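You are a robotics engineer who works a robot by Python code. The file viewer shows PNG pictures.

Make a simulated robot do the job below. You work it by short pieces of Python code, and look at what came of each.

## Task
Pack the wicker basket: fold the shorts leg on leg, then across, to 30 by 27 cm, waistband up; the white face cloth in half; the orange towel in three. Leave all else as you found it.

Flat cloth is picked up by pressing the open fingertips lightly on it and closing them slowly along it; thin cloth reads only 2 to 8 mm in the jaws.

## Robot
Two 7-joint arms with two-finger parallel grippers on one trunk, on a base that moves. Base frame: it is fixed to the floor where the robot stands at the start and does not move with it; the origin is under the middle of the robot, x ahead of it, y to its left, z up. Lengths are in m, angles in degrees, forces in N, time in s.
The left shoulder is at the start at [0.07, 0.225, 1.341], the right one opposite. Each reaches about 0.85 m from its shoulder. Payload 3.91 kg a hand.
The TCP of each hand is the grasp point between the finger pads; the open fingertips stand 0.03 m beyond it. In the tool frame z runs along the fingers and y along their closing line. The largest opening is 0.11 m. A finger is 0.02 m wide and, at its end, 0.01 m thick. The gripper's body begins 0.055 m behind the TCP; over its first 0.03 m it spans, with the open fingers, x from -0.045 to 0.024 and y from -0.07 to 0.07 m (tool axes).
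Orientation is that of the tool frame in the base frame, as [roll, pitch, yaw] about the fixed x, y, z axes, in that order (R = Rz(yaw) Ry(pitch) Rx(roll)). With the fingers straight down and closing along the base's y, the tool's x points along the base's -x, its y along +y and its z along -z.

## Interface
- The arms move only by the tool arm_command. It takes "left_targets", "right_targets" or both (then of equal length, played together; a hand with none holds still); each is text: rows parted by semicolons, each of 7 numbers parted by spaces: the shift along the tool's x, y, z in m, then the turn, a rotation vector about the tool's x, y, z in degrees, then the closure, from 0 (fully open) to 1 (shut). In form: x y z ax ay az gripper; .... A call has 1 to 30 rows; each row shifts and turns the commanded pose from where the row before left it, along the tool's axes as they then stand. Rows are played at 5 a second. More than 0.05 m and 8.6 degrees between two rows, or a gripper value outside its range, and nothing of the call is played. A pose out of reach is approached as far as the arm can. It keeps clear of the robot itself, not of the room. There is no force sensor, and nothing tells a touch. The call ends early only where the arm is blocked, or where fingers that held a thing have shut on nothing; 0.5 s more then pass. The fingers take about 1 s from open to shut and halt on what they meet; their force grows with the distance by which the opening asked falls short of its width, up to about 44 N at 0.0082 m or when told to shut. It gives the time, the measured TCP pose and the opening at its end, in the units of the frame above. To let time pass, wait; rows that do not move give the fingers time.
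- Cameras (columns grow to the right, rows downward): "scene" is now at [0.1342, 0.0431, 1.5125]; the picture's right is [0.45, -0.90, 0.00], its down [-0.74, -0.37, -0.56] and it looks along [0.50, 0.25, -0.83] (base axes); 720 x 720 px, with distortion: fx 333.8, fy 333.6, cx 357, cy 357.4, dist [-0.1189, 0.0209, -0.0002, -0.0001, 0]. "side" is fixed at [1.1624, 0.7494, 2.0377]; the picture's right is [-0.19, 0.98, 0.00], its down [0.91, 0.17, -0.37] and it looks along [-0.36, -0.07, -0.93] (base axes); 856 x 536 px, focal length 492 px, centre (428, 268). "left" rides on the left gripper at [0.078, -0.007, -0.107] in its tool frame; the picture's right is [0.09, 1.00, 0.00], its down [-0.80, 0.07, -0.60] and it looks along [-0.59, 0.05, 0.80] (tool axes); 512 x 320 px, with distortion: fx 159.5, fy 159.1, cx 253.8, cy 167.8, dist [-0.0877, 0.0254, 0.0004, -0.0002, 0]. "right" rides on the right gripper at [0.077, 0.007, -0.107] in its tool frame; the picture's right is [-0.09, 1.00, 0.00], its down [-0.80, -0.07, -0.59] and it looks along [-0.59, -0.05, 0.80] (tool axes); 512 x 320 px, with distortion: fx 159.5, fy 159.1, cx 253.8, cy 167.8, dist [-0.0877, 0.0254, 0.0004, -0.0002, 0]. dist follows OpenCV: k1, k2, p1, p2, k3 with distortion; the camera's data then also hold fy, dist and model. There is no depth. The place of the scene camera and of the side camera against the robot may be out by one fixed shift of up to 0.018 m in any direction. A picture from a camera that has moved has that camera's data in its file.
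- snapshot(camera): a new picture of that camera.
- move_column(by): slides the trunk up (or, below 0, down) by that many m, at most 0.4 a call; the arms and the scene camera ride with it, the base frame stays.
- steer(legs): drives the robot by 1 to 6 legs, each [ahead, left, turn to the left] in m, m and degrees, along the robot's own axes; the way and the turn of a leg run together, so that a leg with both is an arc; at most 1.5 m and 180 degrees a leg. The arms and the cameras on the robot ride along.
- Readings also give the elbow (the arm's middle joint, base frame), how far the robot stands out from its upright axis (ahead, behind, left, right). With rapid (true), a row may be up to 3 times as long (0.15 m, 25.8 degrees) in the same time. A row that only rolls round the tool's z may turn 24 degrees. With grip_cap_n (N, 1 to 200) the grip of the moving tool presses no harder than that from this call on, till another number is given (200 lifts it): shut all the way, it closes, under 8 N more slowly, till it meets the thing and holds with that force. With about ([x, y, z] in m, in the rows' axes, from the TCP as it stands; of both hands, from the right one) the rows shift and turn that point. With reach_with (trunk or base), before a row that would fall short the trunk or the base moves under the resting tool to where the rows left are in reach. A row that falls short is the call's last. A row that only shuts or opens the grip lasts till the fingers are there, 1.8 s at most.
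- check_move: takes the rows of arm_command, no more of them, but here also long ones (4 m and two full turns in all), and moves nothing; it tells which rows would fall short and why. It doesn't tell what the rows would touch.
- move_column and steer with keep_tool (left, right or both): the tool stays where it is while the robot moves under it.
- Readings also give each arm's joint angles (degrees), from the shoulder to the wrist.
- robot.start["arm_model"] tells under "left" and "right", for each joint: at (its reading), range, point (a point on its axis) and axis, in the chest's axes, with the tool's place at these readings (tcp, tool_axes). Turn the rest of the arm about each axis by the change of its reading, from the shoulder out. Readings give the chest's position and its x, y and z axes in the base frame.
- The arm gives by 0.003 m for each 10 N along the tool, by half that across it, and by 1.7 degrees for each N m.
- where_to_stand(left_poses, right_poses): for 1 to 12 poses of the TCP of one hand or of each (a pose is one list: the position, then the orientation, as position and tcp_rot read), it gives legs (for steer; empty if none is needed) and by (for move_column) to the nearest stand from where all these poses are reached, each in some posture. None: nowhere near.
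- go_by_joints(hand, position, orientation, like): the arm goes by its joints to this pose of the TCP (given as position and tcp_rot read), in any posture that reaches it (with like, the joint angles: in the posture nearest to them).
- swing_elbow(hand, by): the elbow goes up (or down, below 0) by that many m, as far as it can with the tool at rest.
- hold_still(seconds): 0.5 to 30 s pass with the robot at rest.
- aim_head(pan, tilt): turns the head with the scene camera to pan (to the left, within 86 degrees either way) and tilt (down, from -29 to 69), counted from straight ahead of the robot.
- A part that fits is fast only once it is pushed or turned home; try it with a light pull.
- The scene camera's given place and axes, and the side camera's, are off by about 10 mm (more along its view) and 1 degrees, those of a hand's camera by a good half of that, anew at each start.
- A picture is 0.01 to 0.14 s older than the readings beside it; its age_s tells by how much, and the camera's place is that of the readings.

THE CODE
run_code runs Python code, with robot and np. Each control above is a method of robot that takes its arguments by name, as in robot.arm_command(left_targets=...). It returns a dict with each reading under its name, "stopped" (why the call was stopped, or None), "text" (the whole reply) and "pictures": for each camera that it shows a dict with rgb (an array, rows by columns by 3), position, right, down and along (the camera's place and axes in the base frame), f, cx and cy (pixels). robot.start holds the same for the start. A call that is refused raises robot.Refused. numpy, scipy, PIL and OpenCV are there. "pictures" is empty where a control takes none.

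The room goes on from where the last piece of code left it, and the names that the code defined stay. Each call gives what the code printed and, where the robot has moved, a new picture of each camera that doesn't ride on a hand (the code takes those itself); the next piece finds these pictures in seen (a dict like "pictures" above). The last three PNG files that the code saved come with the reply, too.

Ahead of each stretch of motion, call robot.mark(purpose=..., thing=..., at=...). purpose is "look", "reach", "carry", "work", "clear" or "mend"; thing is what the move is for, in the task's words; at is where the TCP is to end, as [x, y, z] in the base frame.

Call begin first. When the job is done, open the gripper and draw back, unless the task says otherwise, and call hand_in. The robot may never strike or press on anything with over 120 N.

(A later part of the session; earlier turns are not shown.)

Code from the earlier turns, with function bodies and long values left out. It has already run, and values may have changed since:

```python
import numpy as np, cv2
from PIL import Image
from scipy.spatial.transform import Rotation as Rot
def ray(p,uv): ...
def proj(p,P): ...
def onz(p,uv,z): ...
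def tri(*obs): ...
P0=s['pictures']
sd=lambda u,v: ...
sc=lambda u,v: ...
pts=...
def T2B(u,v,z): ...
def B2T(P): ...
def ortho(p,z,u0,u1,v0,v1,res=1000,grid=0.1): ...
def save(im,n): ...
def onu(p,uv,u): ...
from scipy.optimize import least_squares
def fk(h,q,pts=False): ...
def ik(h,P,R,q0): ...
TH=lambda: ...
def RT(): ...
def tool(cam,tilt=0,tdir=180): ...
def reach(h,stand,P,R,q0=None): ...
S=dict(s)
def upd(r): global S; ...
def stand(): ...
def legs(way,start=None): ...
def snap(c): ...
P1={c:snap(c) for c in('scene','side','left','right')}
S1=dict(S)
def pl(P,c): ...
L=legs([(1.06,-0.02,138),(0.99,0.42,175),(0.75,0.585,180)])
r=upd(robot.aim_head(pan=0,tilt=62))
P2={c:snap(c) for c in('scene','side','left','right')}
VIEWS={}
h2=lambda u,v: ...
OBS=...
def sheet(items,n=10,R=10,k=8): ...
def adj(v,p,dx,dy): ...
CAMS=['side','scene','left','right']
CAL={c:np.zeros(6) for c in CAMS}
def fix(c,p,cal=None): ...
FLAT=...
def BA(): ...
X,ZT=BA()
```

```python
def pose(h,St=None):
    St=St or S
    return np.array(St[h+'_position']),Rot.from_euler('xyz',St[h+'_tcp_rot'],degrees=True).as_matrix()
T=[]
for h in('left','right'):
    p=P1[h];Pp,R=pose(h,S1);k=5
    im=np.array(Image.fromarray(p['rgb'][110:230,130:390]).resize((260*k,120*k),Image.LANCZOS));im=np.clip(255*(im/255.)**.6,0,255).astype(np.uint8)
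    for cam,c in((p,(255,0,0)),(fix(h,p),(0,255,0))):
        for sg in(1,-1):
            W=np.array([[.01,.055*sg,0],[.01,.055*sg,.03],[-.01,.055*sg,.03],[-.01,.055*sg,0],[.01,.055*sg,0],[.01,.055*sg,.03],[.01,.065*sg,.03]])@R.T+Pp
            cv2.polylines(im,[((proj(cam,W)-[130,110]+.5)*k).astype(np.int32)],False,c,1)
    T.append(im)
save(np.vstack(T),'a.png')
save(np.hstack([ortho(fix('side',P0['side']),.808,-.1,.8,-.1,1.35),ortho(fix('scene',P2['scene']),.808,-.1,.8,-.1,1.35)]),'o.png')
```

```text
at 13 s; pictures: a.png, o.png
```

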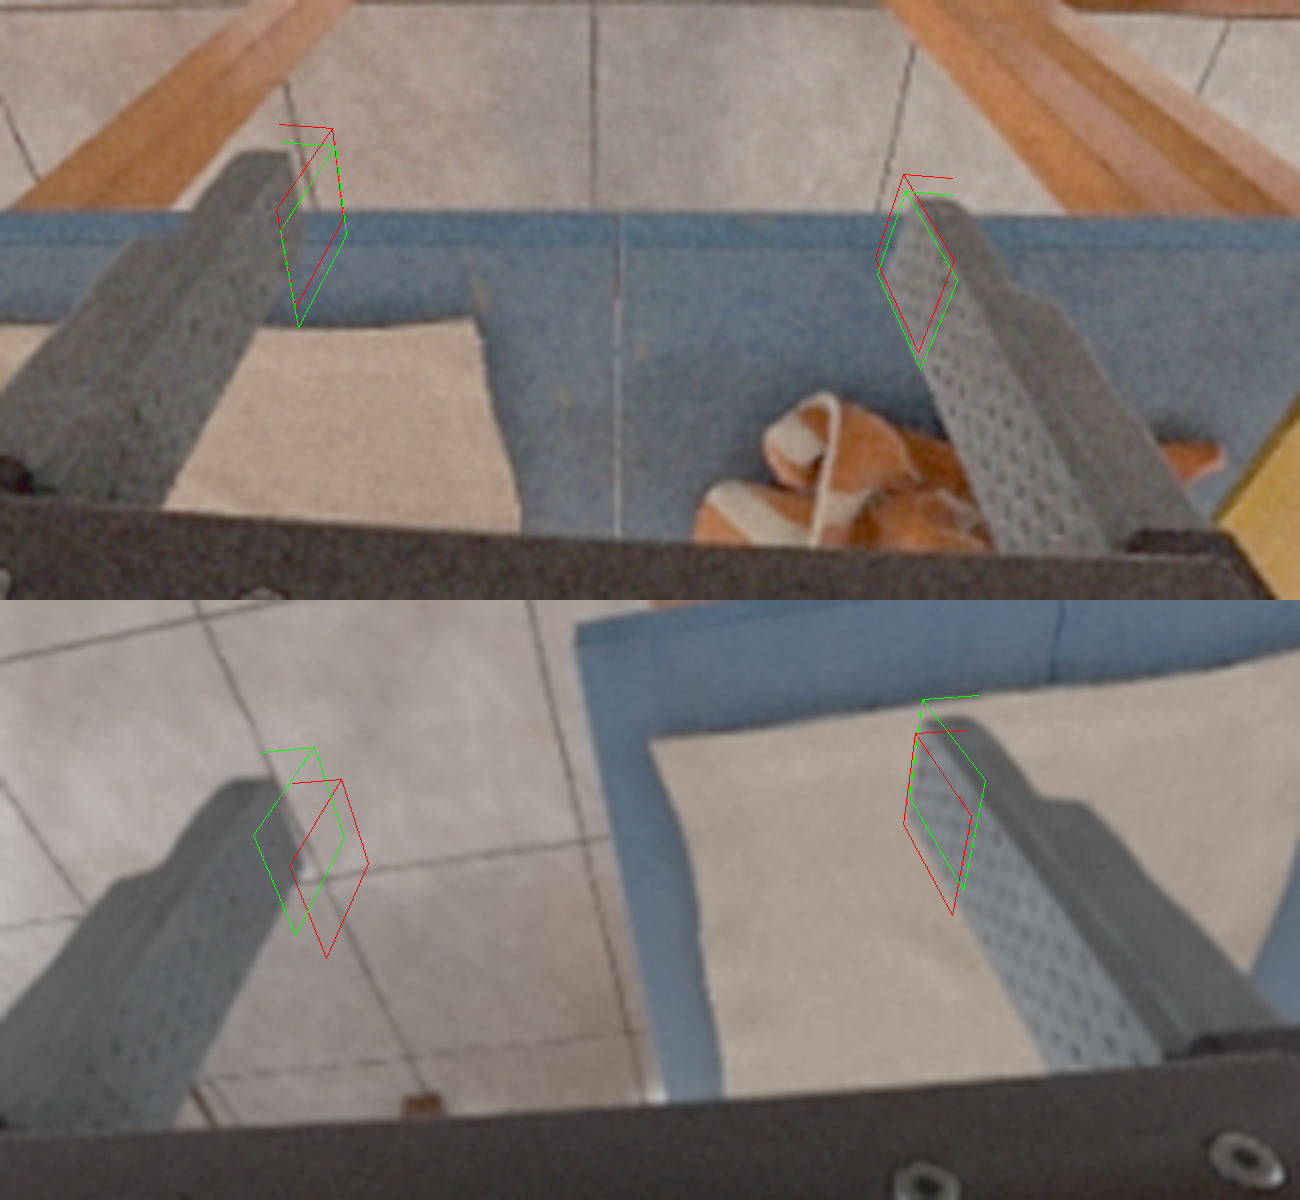

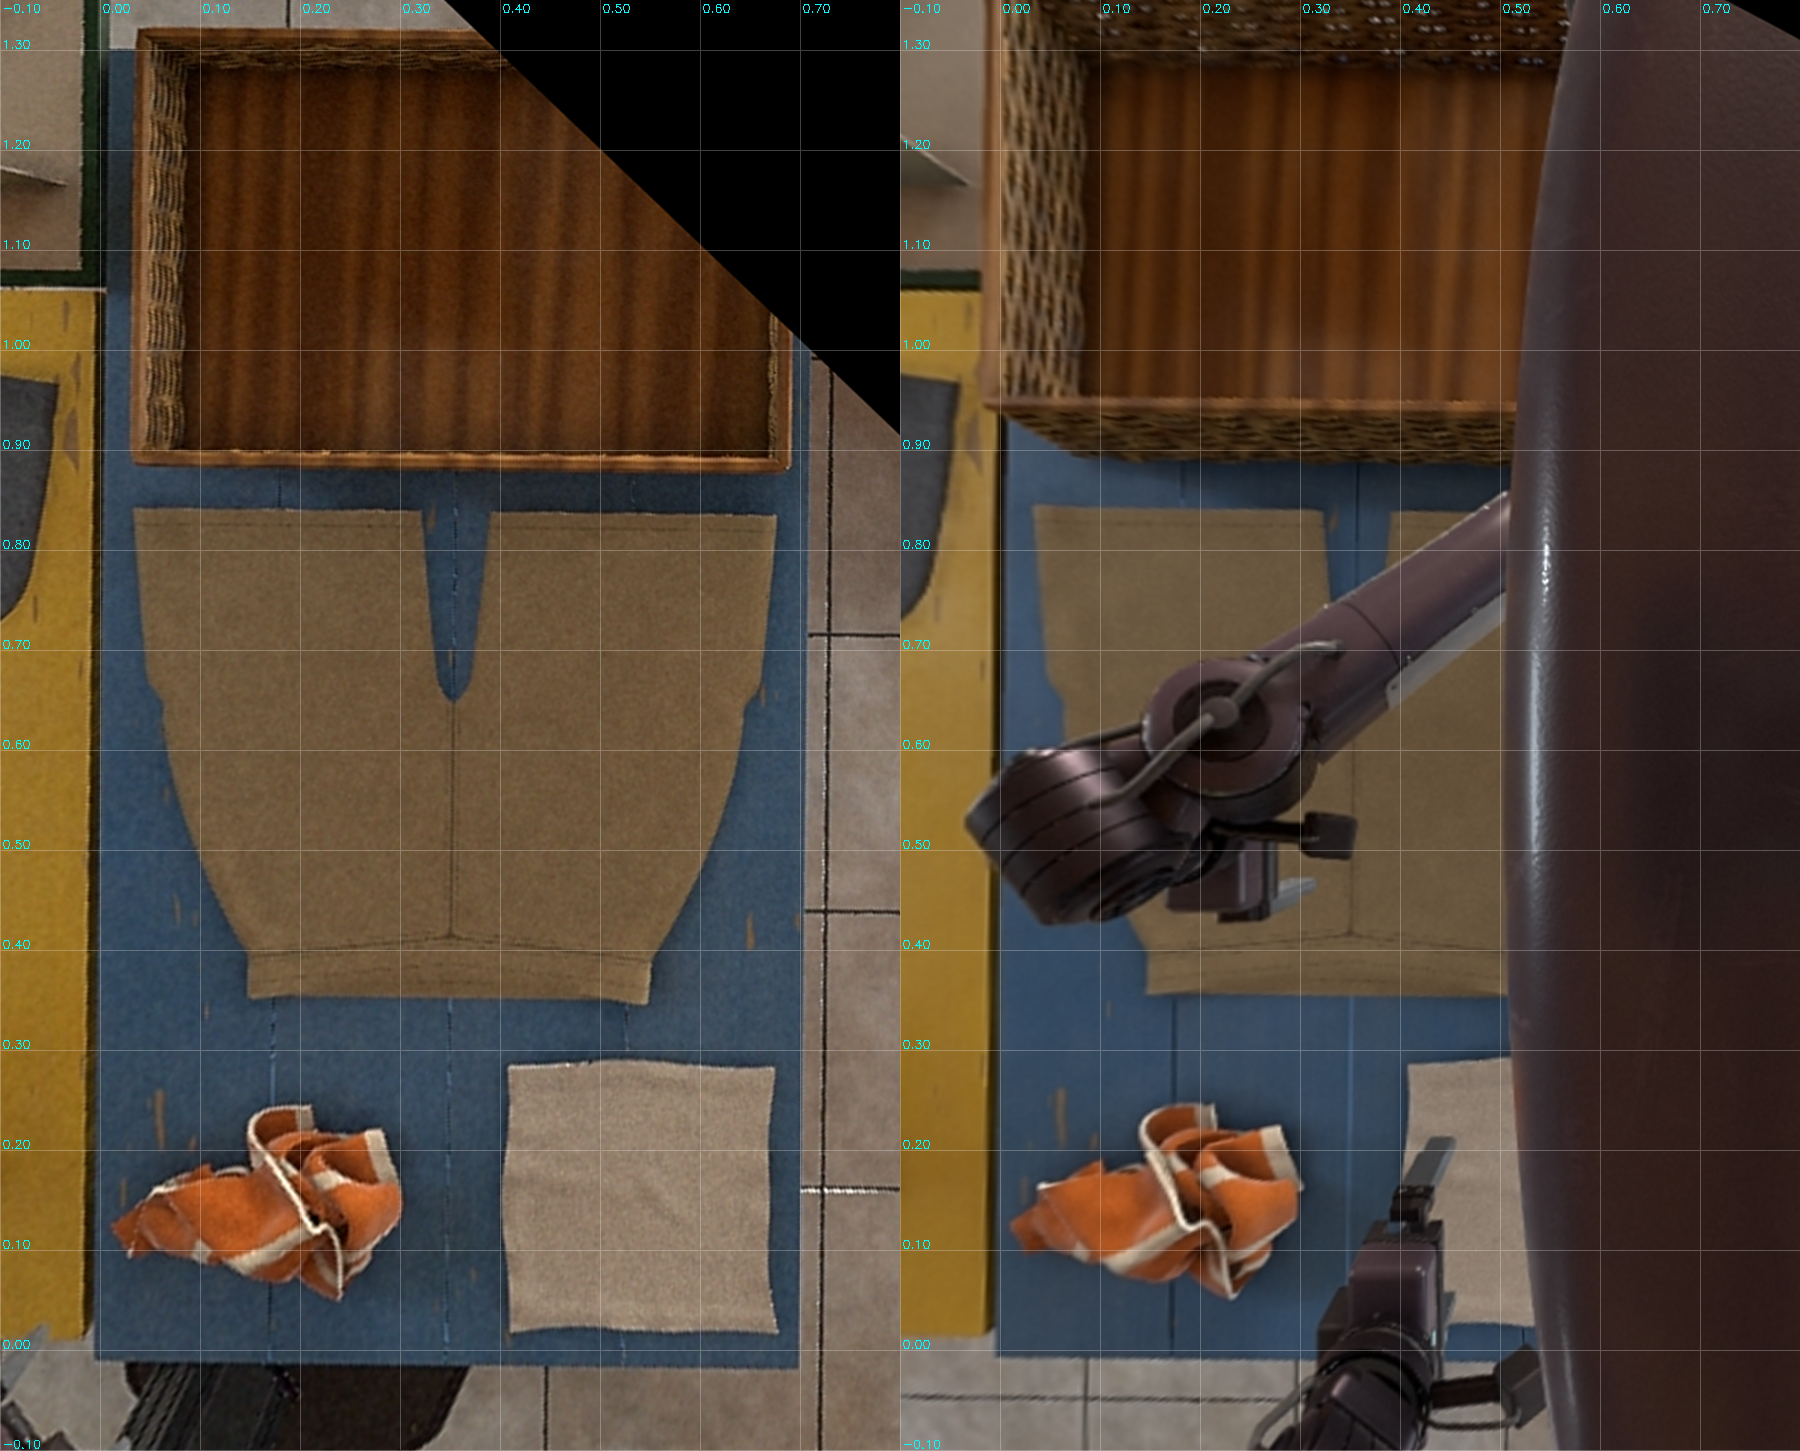

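```python
O=X['tblNL'][:2].copy();th=np.radians(-35.65)
U=np.array([np.cos(th),np.sin(th)]);V=np.array([-np.sin(th),np.cos(th)])
for n,v in X.items(): print(n,B2T(v))
print(stand())
from scipy.spatial.transform import Slerp
from scipy.interpolate import PchipInterpolator
CMD={};GR={'left':0.,'right':0.}
def meas(h):
    P,R=pose(h);return B2T(P),RT().T@R
def sync(hs=('left','right')):
    for h in hs: CMD[h]=meas(h)
sync()
def clos(w): return float(np.clip(1-w/0.11,0,1))
def rows_from(h,seq):
    P,R=CMD[h];out=[]
    for p,r,g in seq:
        out.append(np.r_[R.T@(p-P),np.degrees(Rot.from_matrix(R.T@r).as_rotvec()),g]);P,R=p,r
    return np.array(out)
def txt(rows): return '; '.join(' '.join('%.5f'%x for x in r) for r in rows)
def path(W,step=.04,astep=7.5,ease=True,nmin=1):
    """W: {hand:[(P,R,g),...]} same count per hand; smooth path through the waypoints, shared timing"""
    K={}
    for h,w in W.items():
        P,R=CMD[h];g=GR[h];L=[(P,R,g)]
        for x in w:
            P=P if x[0] is None else np.array(x[0],float);R=R if x[1] is None else x[1];g=g if x[2] is None else x[2];L.append((P,R,g))
        K[h]=L
    m=len(L);d=[max(max(np.linalg.norm(K[h][i+1][0]-K[h][i][0])/step,np.degrees(Rot.from_matrix(K[h][i][1].T@K[h][i+1][1]).magnitude())/astep,abs(K[h][i+1][2]-K[h][i][2])/.25,1e-3) for h in K) for i in range(m-1)]
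    t=np.r_[0,np.cumsum(d)];n=max(nmin,int(np.ceil(t[-1]))+(1 if ease else 0))
    while True:
        w=np.ones(n)
        if ease and n>2: w[0]=.55;w[-1]=.45
        ts=np.minimum(np.cumsum(w)/w.sum()*t[-1],t[-1]);out={}
        for h,L in K.items():
            Pp=PchipInterpolator(t,np.array([x[0] for x in L]))(ts);Rr=Slerp(t,Rot.from_matrix([x[1] for x in L]))(ts).as_matrix();g=np.interp(ts,t,[x[2] for x in L])
            out[h]=list(zip(Pp,Rr,g))
        ok=all(np.linalg.norm(rows_from(h,o)[:,:3],axis=1).max()<min(.049,step*1.25) and np.linalg.norm(rows_from(h,o)[:,3:6],axis=1).max()<8.5 for h,o in out.items())
        if ok: return out
        n+=1
def status():
    for h in('left','right'):
        P,R=meas(h);c=CMD[h]
        print(h,'T',P,'err mm',np.round((P-c[0])*1000,1),'ang %.1f'%np.degrees(Rot.from_matrix(R.T@c[1]).magnitude()),'w',S[h+'_grip_width'],'elb',np.round(B2T(S[h+'_elbow']),2),'q',np.round(S[h+'_joint angles']))
    print('stand',stand(),'chest z',S['chest position'][2],'t',S['t'])
def play(seq,show=True,**kw):
    n=len(next(iter(seq.values())))
    for i in range(0,n,30):
        part={h:q[i:i+30] for h,q in seq.items()}
        r=upd(robot.arm_command(**{h+'_targets':txt(rows_from(h,q)) for h,q in part.items()},**kw))
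        for h,q in part.items(): CMD[h]=(q[-1][0],q[-1][1]);GR[h]=q[-1][2]
        extra=[l for l in r['text'].split('\n') if not l.startswith(('t:','left_','right_','trunk travel','robot x','stands out','chest ','head pan'))]
        if extra: print(extra)
        if r.get('stopped'): break
    if show: status()
    return r
def check(seq):
    r=robot.check_move(**{h+'_targets':txt(rows_from(h,q[:30])) for h,q in seq.items()});print(len(next(iter(seq.values()))),'rows:',r['text'])
def mark(p,t,P): robot.mark(purpose=p,thing=t,at=T2B(*P).tolist())
for st in [(.75,.59,180,1.2),(.745,.59,190,1.25),(.745,.60,192,1.27),(.735,.60,192,1.27)]:
    a=reach('right',st,[.058,.822,.832],tool(-90));b=reach('left',st,[.17,.395,.832],tool(90))
    print(st,np.round(a[0]),round(a[1],4),np.round(b[0]),round(b[1],4))
save(ortho(fix('side',P0['side']),.808,-.05,.75,.3,.95,2000,.05),'o.png')
```

```text
bFL [0.078  1.3021 0.9133]
bFR [0.677  1.3063 0.9141]
bNL [0.0782 0.9037 0.9131]
bNR [0.6758 0.9055 0.9158]
crotch [0.3544 0.6632 0.8071]
fcFL [0.414  0.3012 0.8076]
fcFR [0.6795 0.3011 0.806 ]
fcNL [0.4193 0.0357 0.8076]
fcNR [0.6855 0.0375 0.8062]
hLi [0.321  0.8549 0.8073]
hLo [0.0358 0.8553 0.8135]
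hRi [0.3908 0.8546 0.8081]
hRo [0.6744 0.8551 0.8158]
seamW [0.3548 0.4298 0.8084]
tblNL [0.     0.     0.8027]
tblNR [ 0.7055 -0.0014  0.803 ]
[  0.7486   0.5986 180.75  ]
(0.75, 0.59, 180, 1.2) [ 59.  -1.   0.  27.  12. -86.  79.] 0.0 [  30.   -5.    6.   75.  -26. -106.  112.] 0.0
(0.745, 0.59, 190, 1.25) [ 44.   7.   7.  44.  18. -88.  72.] 0.0 [ 38.  -6.  -5.  54. -37. -93. 125.] 0.0
(0.745, 0.6, 192, 1.27) [ 43.   7.   9.  43.  18. -86.  73.] 0.0 [ 41.  -6.  -9.  46. -39. -87. 128.] 0.0
(0.735, 0.6, 192, 1.27) [ 40.   7.   9.  48.  20. -88.  71.] 0.0 [ 38.  -6.  -8.  51. -40. -89. 128.] 0.0
at 13 s; pictures: o.png
```

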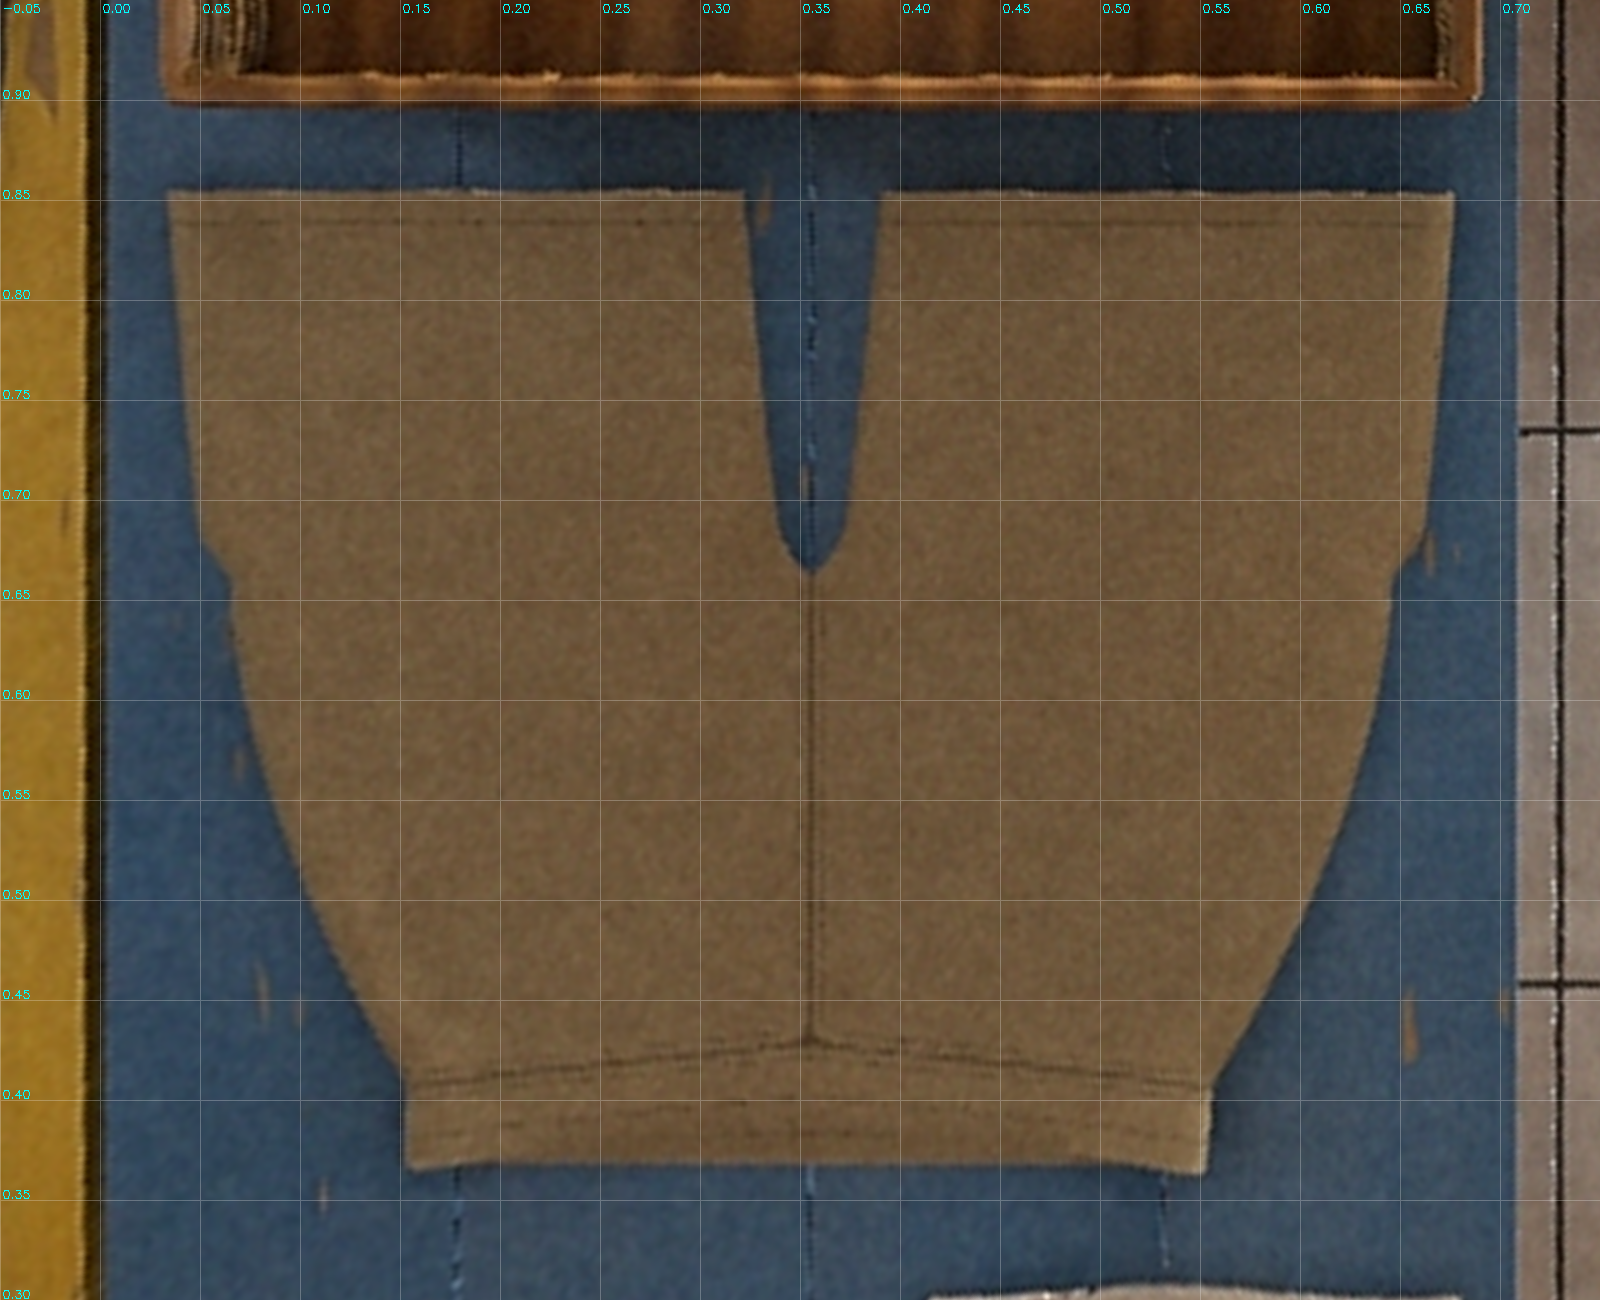

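```python
def drive(way,**kw):
    r=upd(robot.steer(legs=legs(way),**kw));sync()
    extra=[l for l in r['text'].split('\n') if not l.startswith(('t:','left_','right_','trunk travel','robot x','stands out','chest ','head pan'))]
    print('drive',stand(),extra)
def column(by,**kw):
    r=upd(robot.move_column(by=by,**kw));sync()
mark('reach','shorts',(.052,.822,.835))
drive([(.745,.60,192)]);column(-.07)
Rr=tool(-90,3,0);Rl=tool(90,3,0)
g=clos(.05)
seq=path({'right':[((.16,.76,.915),Rr,g),((.054,.822,.872),Rr,g)],'left':[((.25,.38,.915),Rl,g),((.168,.398,.872),Rl,g)]})
check(seq);status()
```

```text
drive [  0.7457   0.5982 191.85  ] []
18 rows: left hand would fall short: row 6, 7, 8, 9, 10, 11, 12, 13, 14, 15, 16, 17 (row 6: joint 5, 7 at its end (1 is at the shoulder); short by 0.023 m and 5.0 degrees; another posture of the arm reaches the last pose; with reach_with the robot looks for a place from which the rows are in reach)
right hand would fall short: row 4, 7 (row 4: joint 6 at its end (1 is at the shoulder); short by 0.022 m and 7.0 degrees; another posture of the arm reaches the last pose; with reach_with the robot looks for a place from which the rows are in reach)
left T [0.5576 0.1965 0.9128] err mm [0. 0. 0.] ang 0.0 w 0.11 elb [0.75 0.08 1.35] q [ -9. 108. -25. 135. -53.  -9. 129.]
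right T [0.3856 0.4911 0.9153] err mm [0. 0. 0.] ang 0.0 w 0.11 elb [0.59 0.76 0.98] q [   7.   -4.  -41.  107.    4. -114.   38.]
stand [  0.7458   0.5982 191.95  ] chest z 1.2701 t 15.1
at 15 s; pictures: scene, side
```

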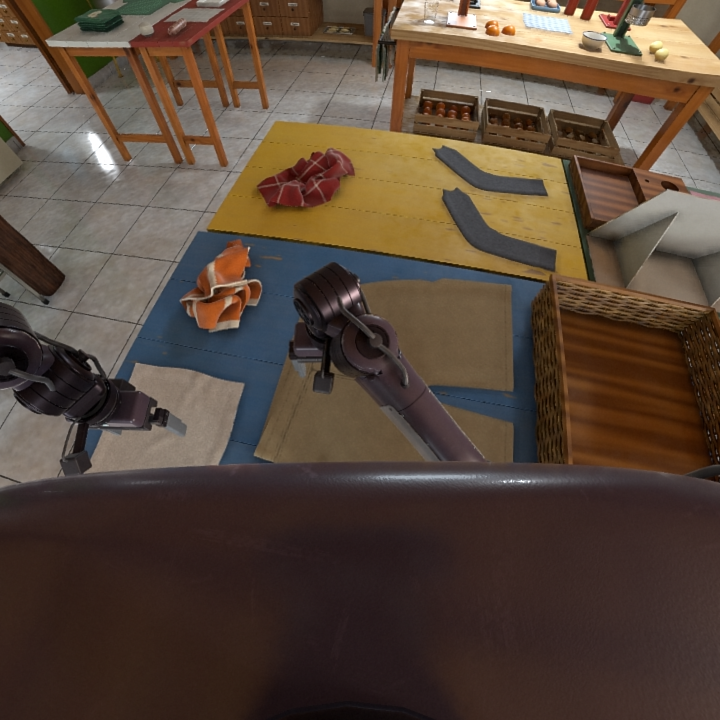

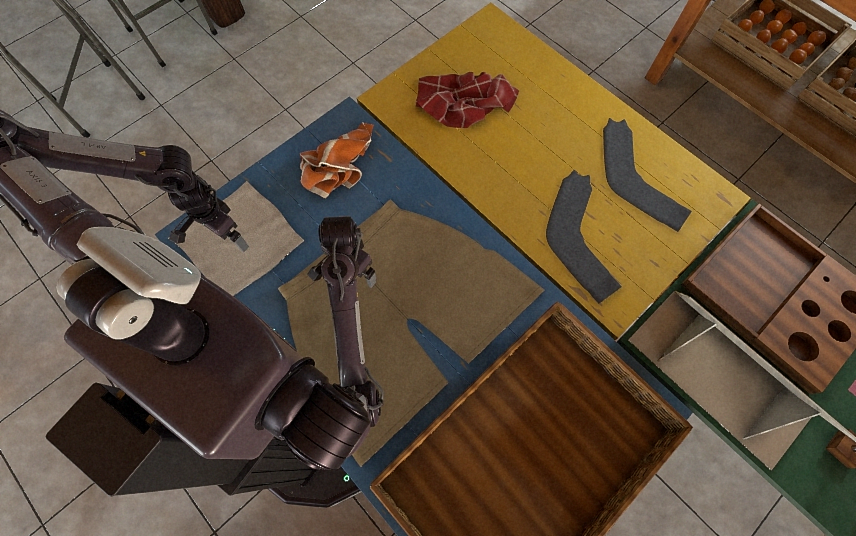

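```python
Rl=tool(-90,3,0)
seq=path({'right':[((.27,.64,.905),tool(-35,12,180),g/2),((.13,.78,.895),tool(-80,5,180),g),((.054,.822,.872),Rr,g)],
          'left':[((.40,.31,.91),tool(-35,0,180),g/2),((.25,.38,.90),tool(-80,0,180),g),((.168,.398,.872),Rl,g)]})
check(seq)
```

```text
16 rows: every row is in reach
at 15 s; pictures: scene, side
```

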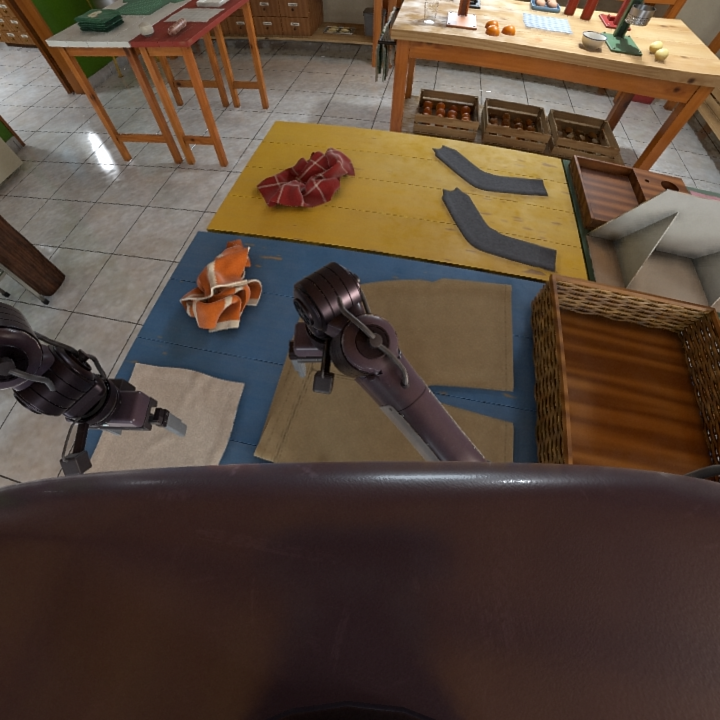

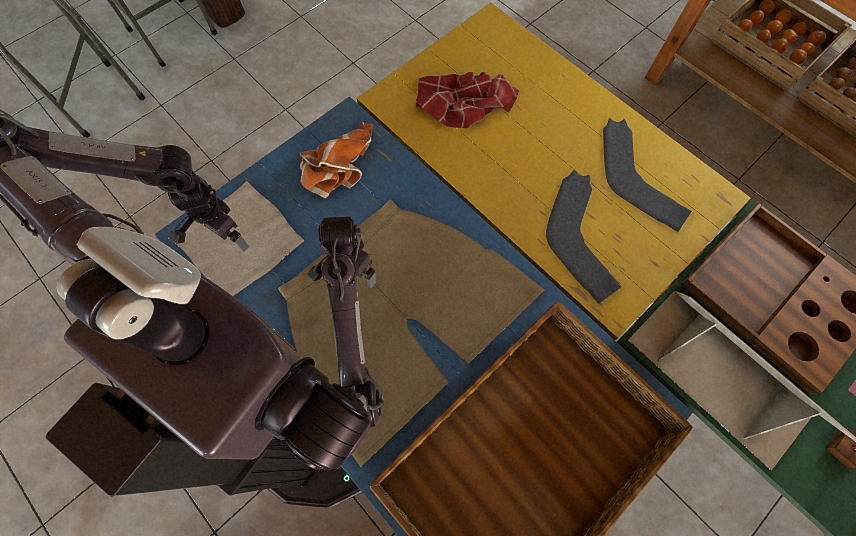

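```python
play(seq)
def hands(name='h.png',k=2):
    H={c:snap(c) for c in('left','right')}
    im=np.vstack([H['left']['rgb'],H['right']['rgb']]);im=np.clip(255*(im/255.)**.8,0,255).astype(np.uint8)
    save(np.array(Image.fromarray(im).resize((512*k,640*k),Image.LANCZOS)),name);return H
P3=hands();S3=dict(S)
save(np.hstack([ortho(fix('left',P3['left']),.808,.05,.3,.28,.53,3000,.05),ortho(fix('right',P3['right']),.808,-.05,.2,.68,.93,3000,.05)]),'o.png')
```

```text
["left joints allow a turn about the tool's z of: [220.0, -160.0]", "right joints allow a turn about the tool's z of: [140.0, -90.0]"]
left T [0.168  0.3999 0.8733] err mm [-0.   1.9  1.3] ang 0.3 w 0.0512 elb [0.43 0.33 1.24] q [  86.   -2. -122.   38.  -68.   24.   34.]
right T [0.0549 0.8234 0.8715] err mm [ 0.9  1.4 -0.5] ang 0.3 w 0.0512 elb [0.41 0.8  1.07] q [ 44.   8.   6.  47.  25. -95.  67.]
stand [  0.7458   0.5982 191.95  ] chest z 1.2707 t 20.1
at 20 s; pictures: scene, side, h.png, o.png
```

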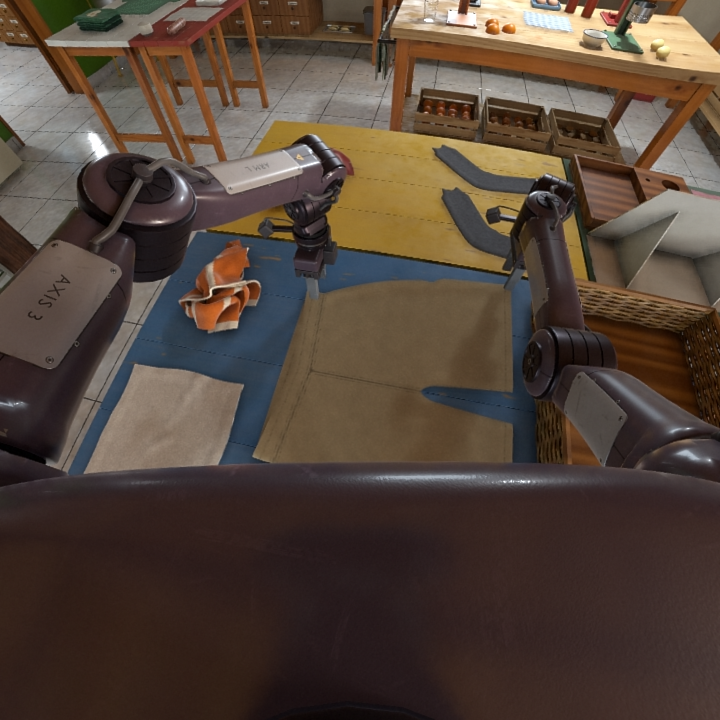

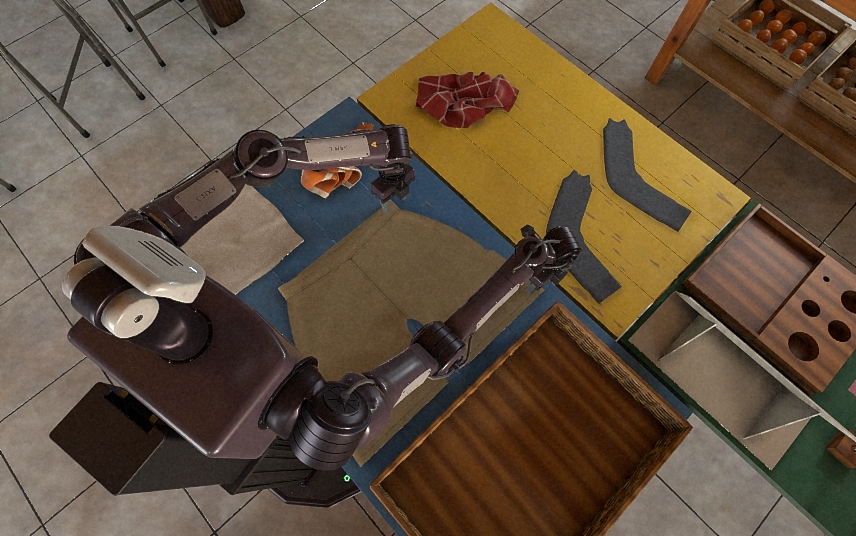

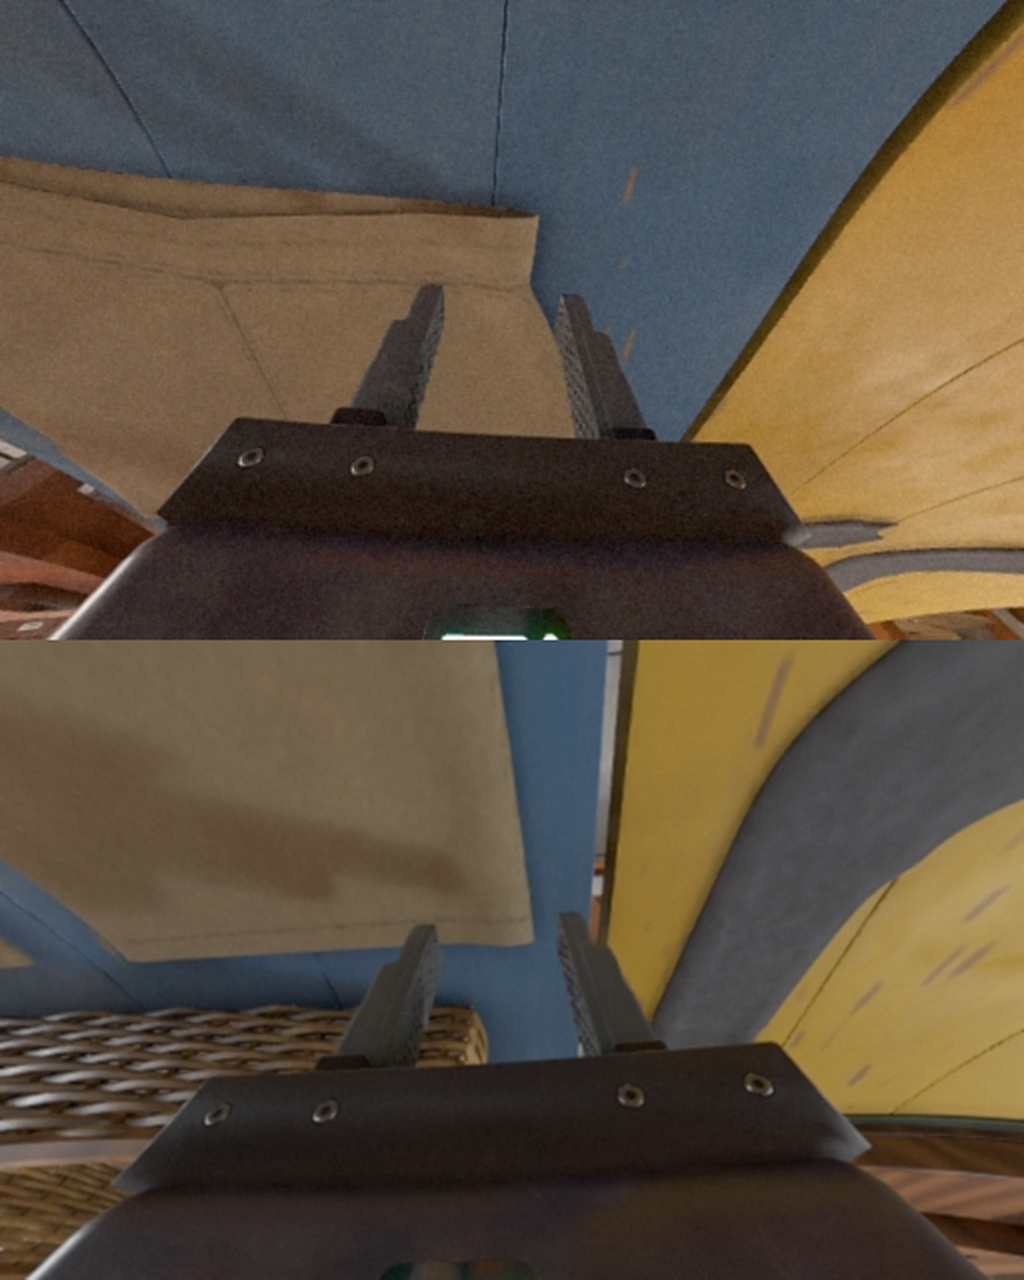

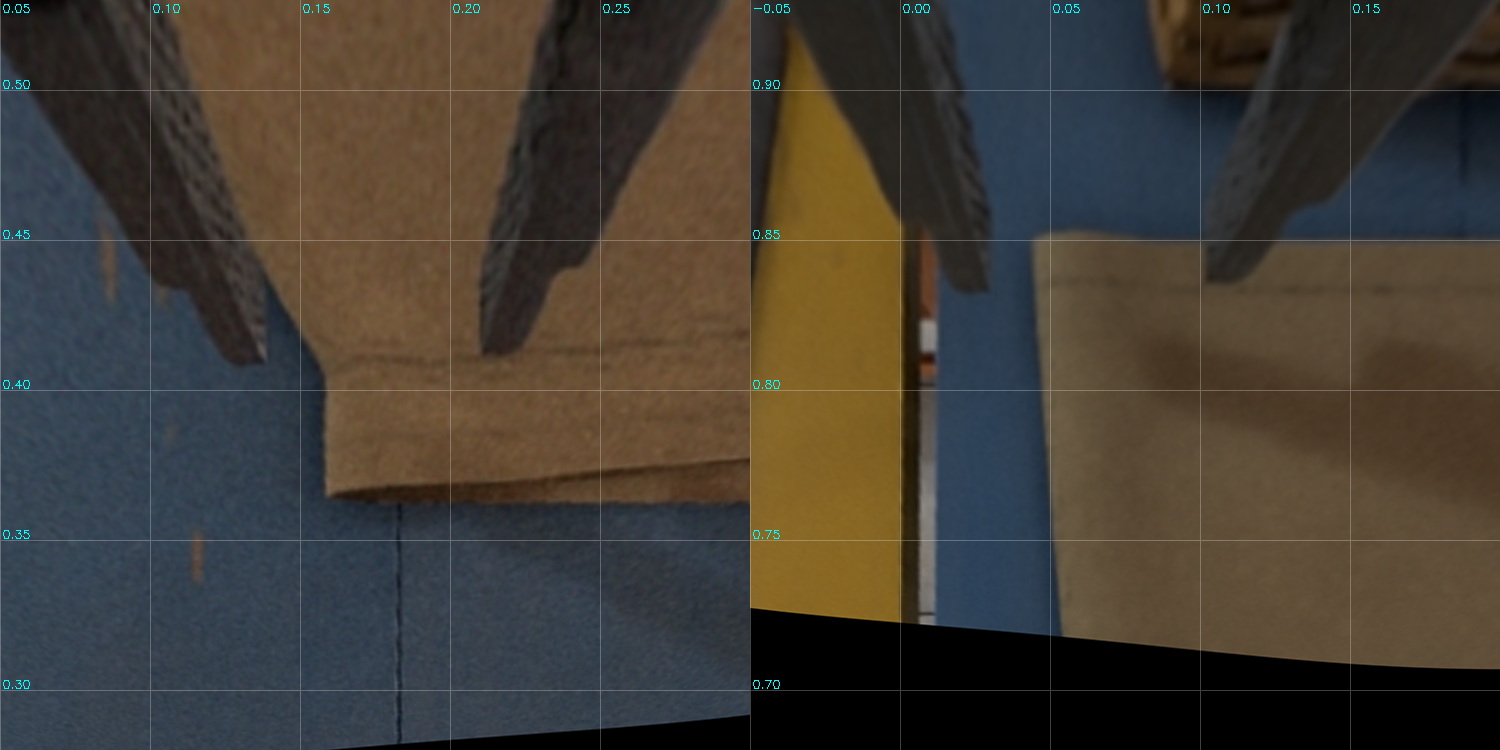

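```python
seq=path({'right':[((.0545,.823,.850),None,None),((.0545,.823,.836),None,None)],'left':[((.1695,.394,.850),None,None),((.1695,.394,.836),None,None)]},step=.01)
play(seq)
P4=hands()
```

```text
["left joints allow a turn about the tool's z of: [220.0, -160.0]", "right joints allow a turn about the tool's z of: [140.0, -310.0]"]
left T [0.1692 0.395  0.8372] err mm [-0.3  1.   1.2] ang 0.2 w 0.0512 elb [0.43 0.35 1.21] q [  81.   -5. -126.   30.  -65.   25.   32.]
right T [0.0555 0.8238 0.8363] err mm [1.  0.8 0.3] ang 0.3 w 0.0512 elb [0.4  0.8  1.07] q [ 45.   8.   8.  41.  23. -89.  67.]
stand [  0.7458   0.5982 191.95  ] chest z 1.2707 t 22.3
at 22 s; pictures: scene, side, h.png
```

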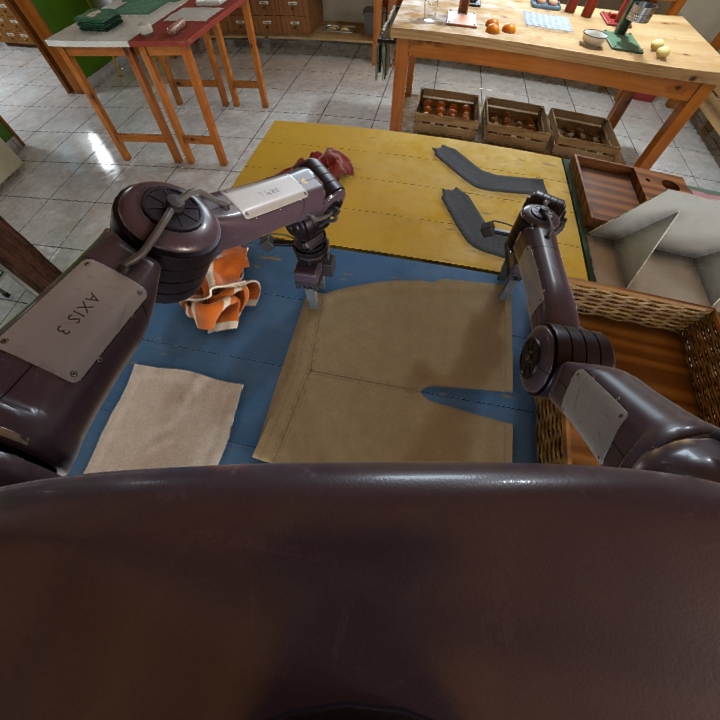

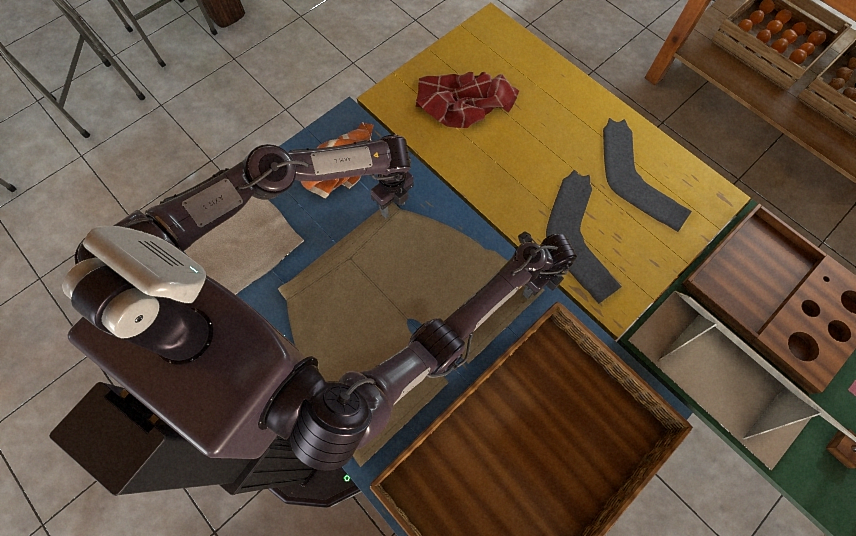

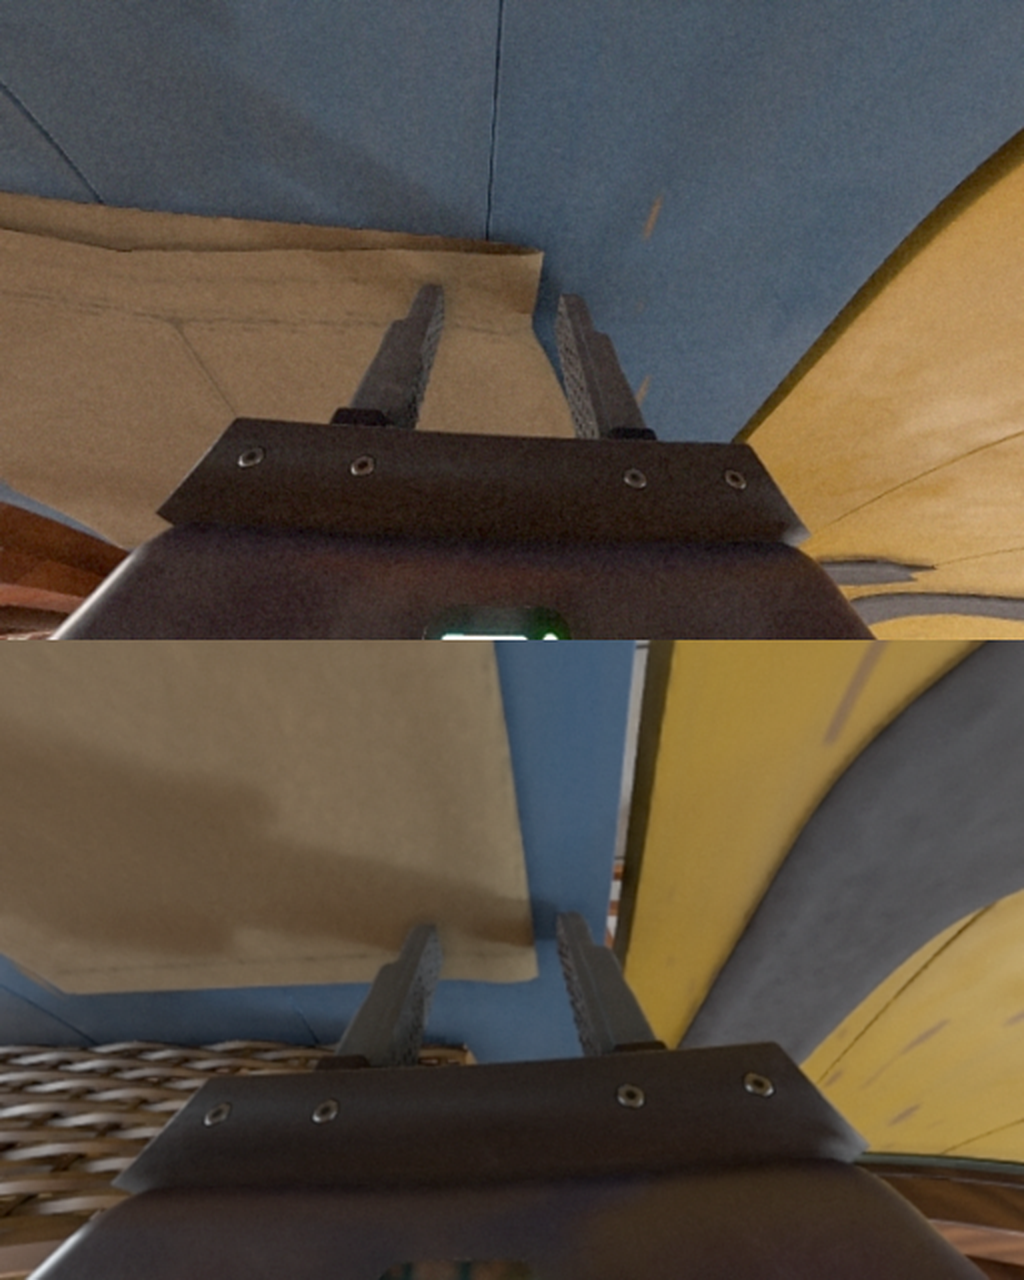

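```python
seq=path({'right':[((.0545,.823,.830),None,None)],'left':[((.1695,.394,.829),None,None)]},step=.004)
play(seq)
P5=hands()
```

```text
["left joints allow a turn about the tool's z of: [220.0, -150.0]", "right joints allow a turn about the tool's z of: [130.0, -310.0]"]
left T [0.17  0.395 0.832] err mm [0.5 1.  3. ] ang 0.3 w 0.0508 elb [0.43 0.35 1.21] q [  80.   -6. -126.   29.  -64.   26.   32.]
right T [0.0554 0.8243 0.8314] err mm [0.9 1.3 1.4] ang 0.3 w 0.0508 elb [0.4  0.8  1.08] q [ 45.   7.   9.  40.  23. -87.  67.]
stand [  0.7458   0.5982 191.95  ] chest z 1.2708 t 23.2
at 23 s; pictures: scene, side, h.png
```

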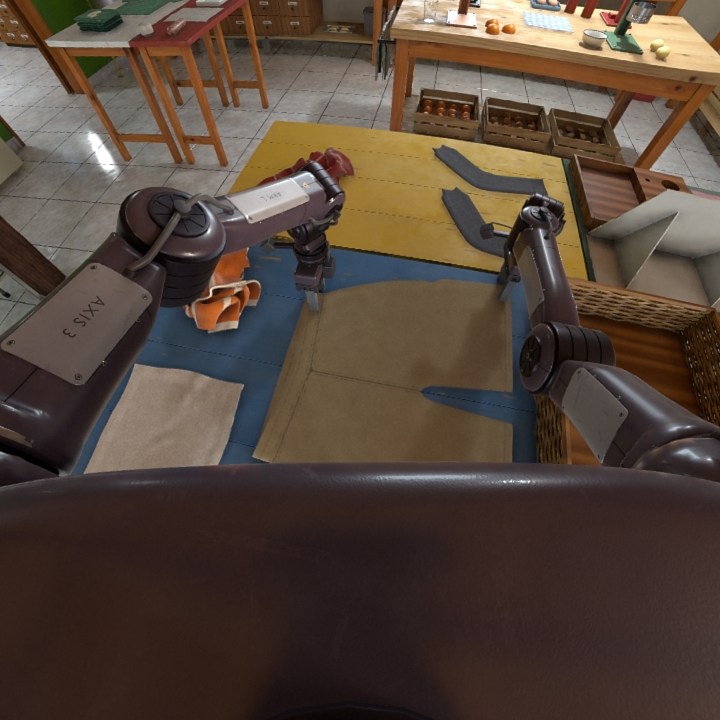

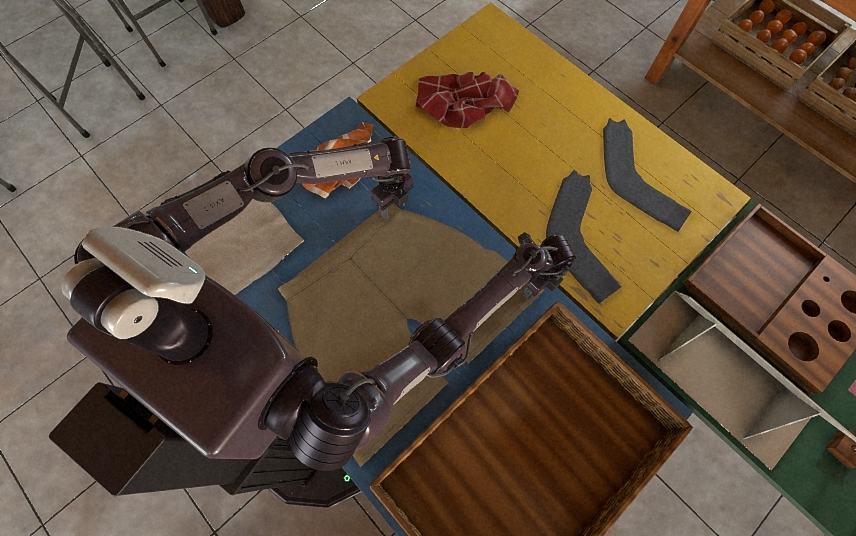

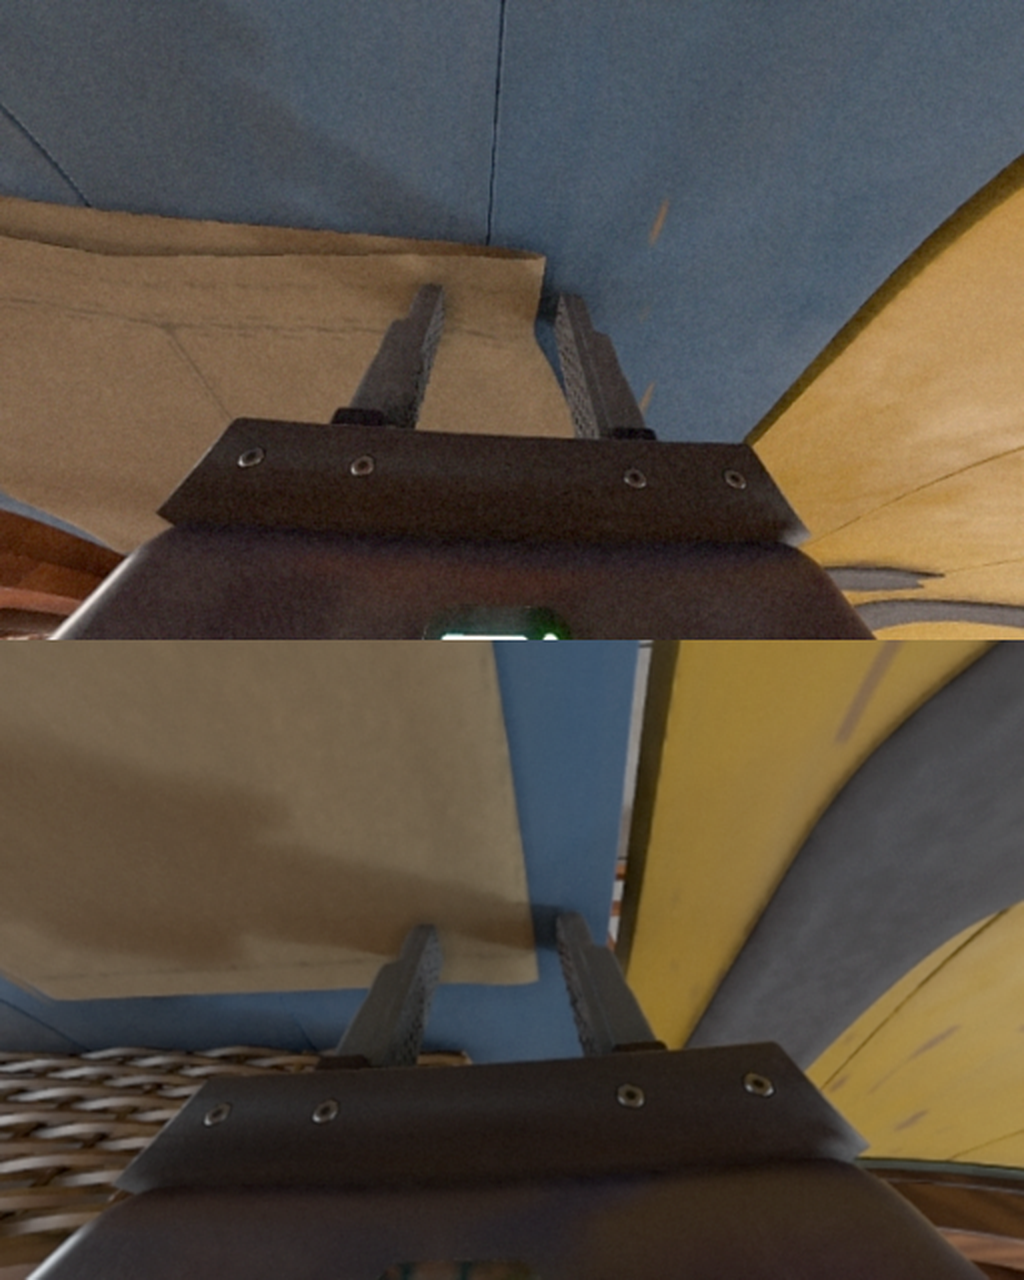

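```python
ZT=.800
def pinch(spec,n=9,dz=-.002,show=True):
    """spec: {hand:(du,dv) total shift of the TCP during the closing}"""
    seq={}
    for h,d in spec.items():
        P,R=CMD[h];g0=GR[h];L=[]
        for i in range(1,n+2):
            f=min(1,max(0,(i-1)/n));L.append((P+np.array([d[0]*f,d[1]*f,dz*min(1,i/2)]),R,min(1.,g0+(1-g0)*i/n)))
        seq[h]=L
    return play(seq,show)
mark('work','shorts',(.077,.823,.83))
pinch({'left':(.021,0),'right':(.022,0)})
P6=hands()
```

```text
["left joints allow a turn about the tool's z of: [230.0, -160.0]", "right joints allow a turn about the tool's z of: [150.0, -330.0]"]
left T [0.1894 0.3958 0.8332] err mm [-1.1  1.8  6.2] ang 0.4 w 0.0088 elb [0.43 0.31 1.22] q [  82.    2. -120.   43.  -64.   17.   35.]
right T [0.0765 0.824  0.8317] err mm [-0.   1.   3.7] ang 0.4 w 0.0072 elb [0.42 0.8  1.05] q [ 39.   7.   8.  49.  26. -91.  66.]
stand [  0.7457   0.5982 191.95  ] chest z 1.2708 t 25.6
at 26 s; pictures: scene, side, h.png
```

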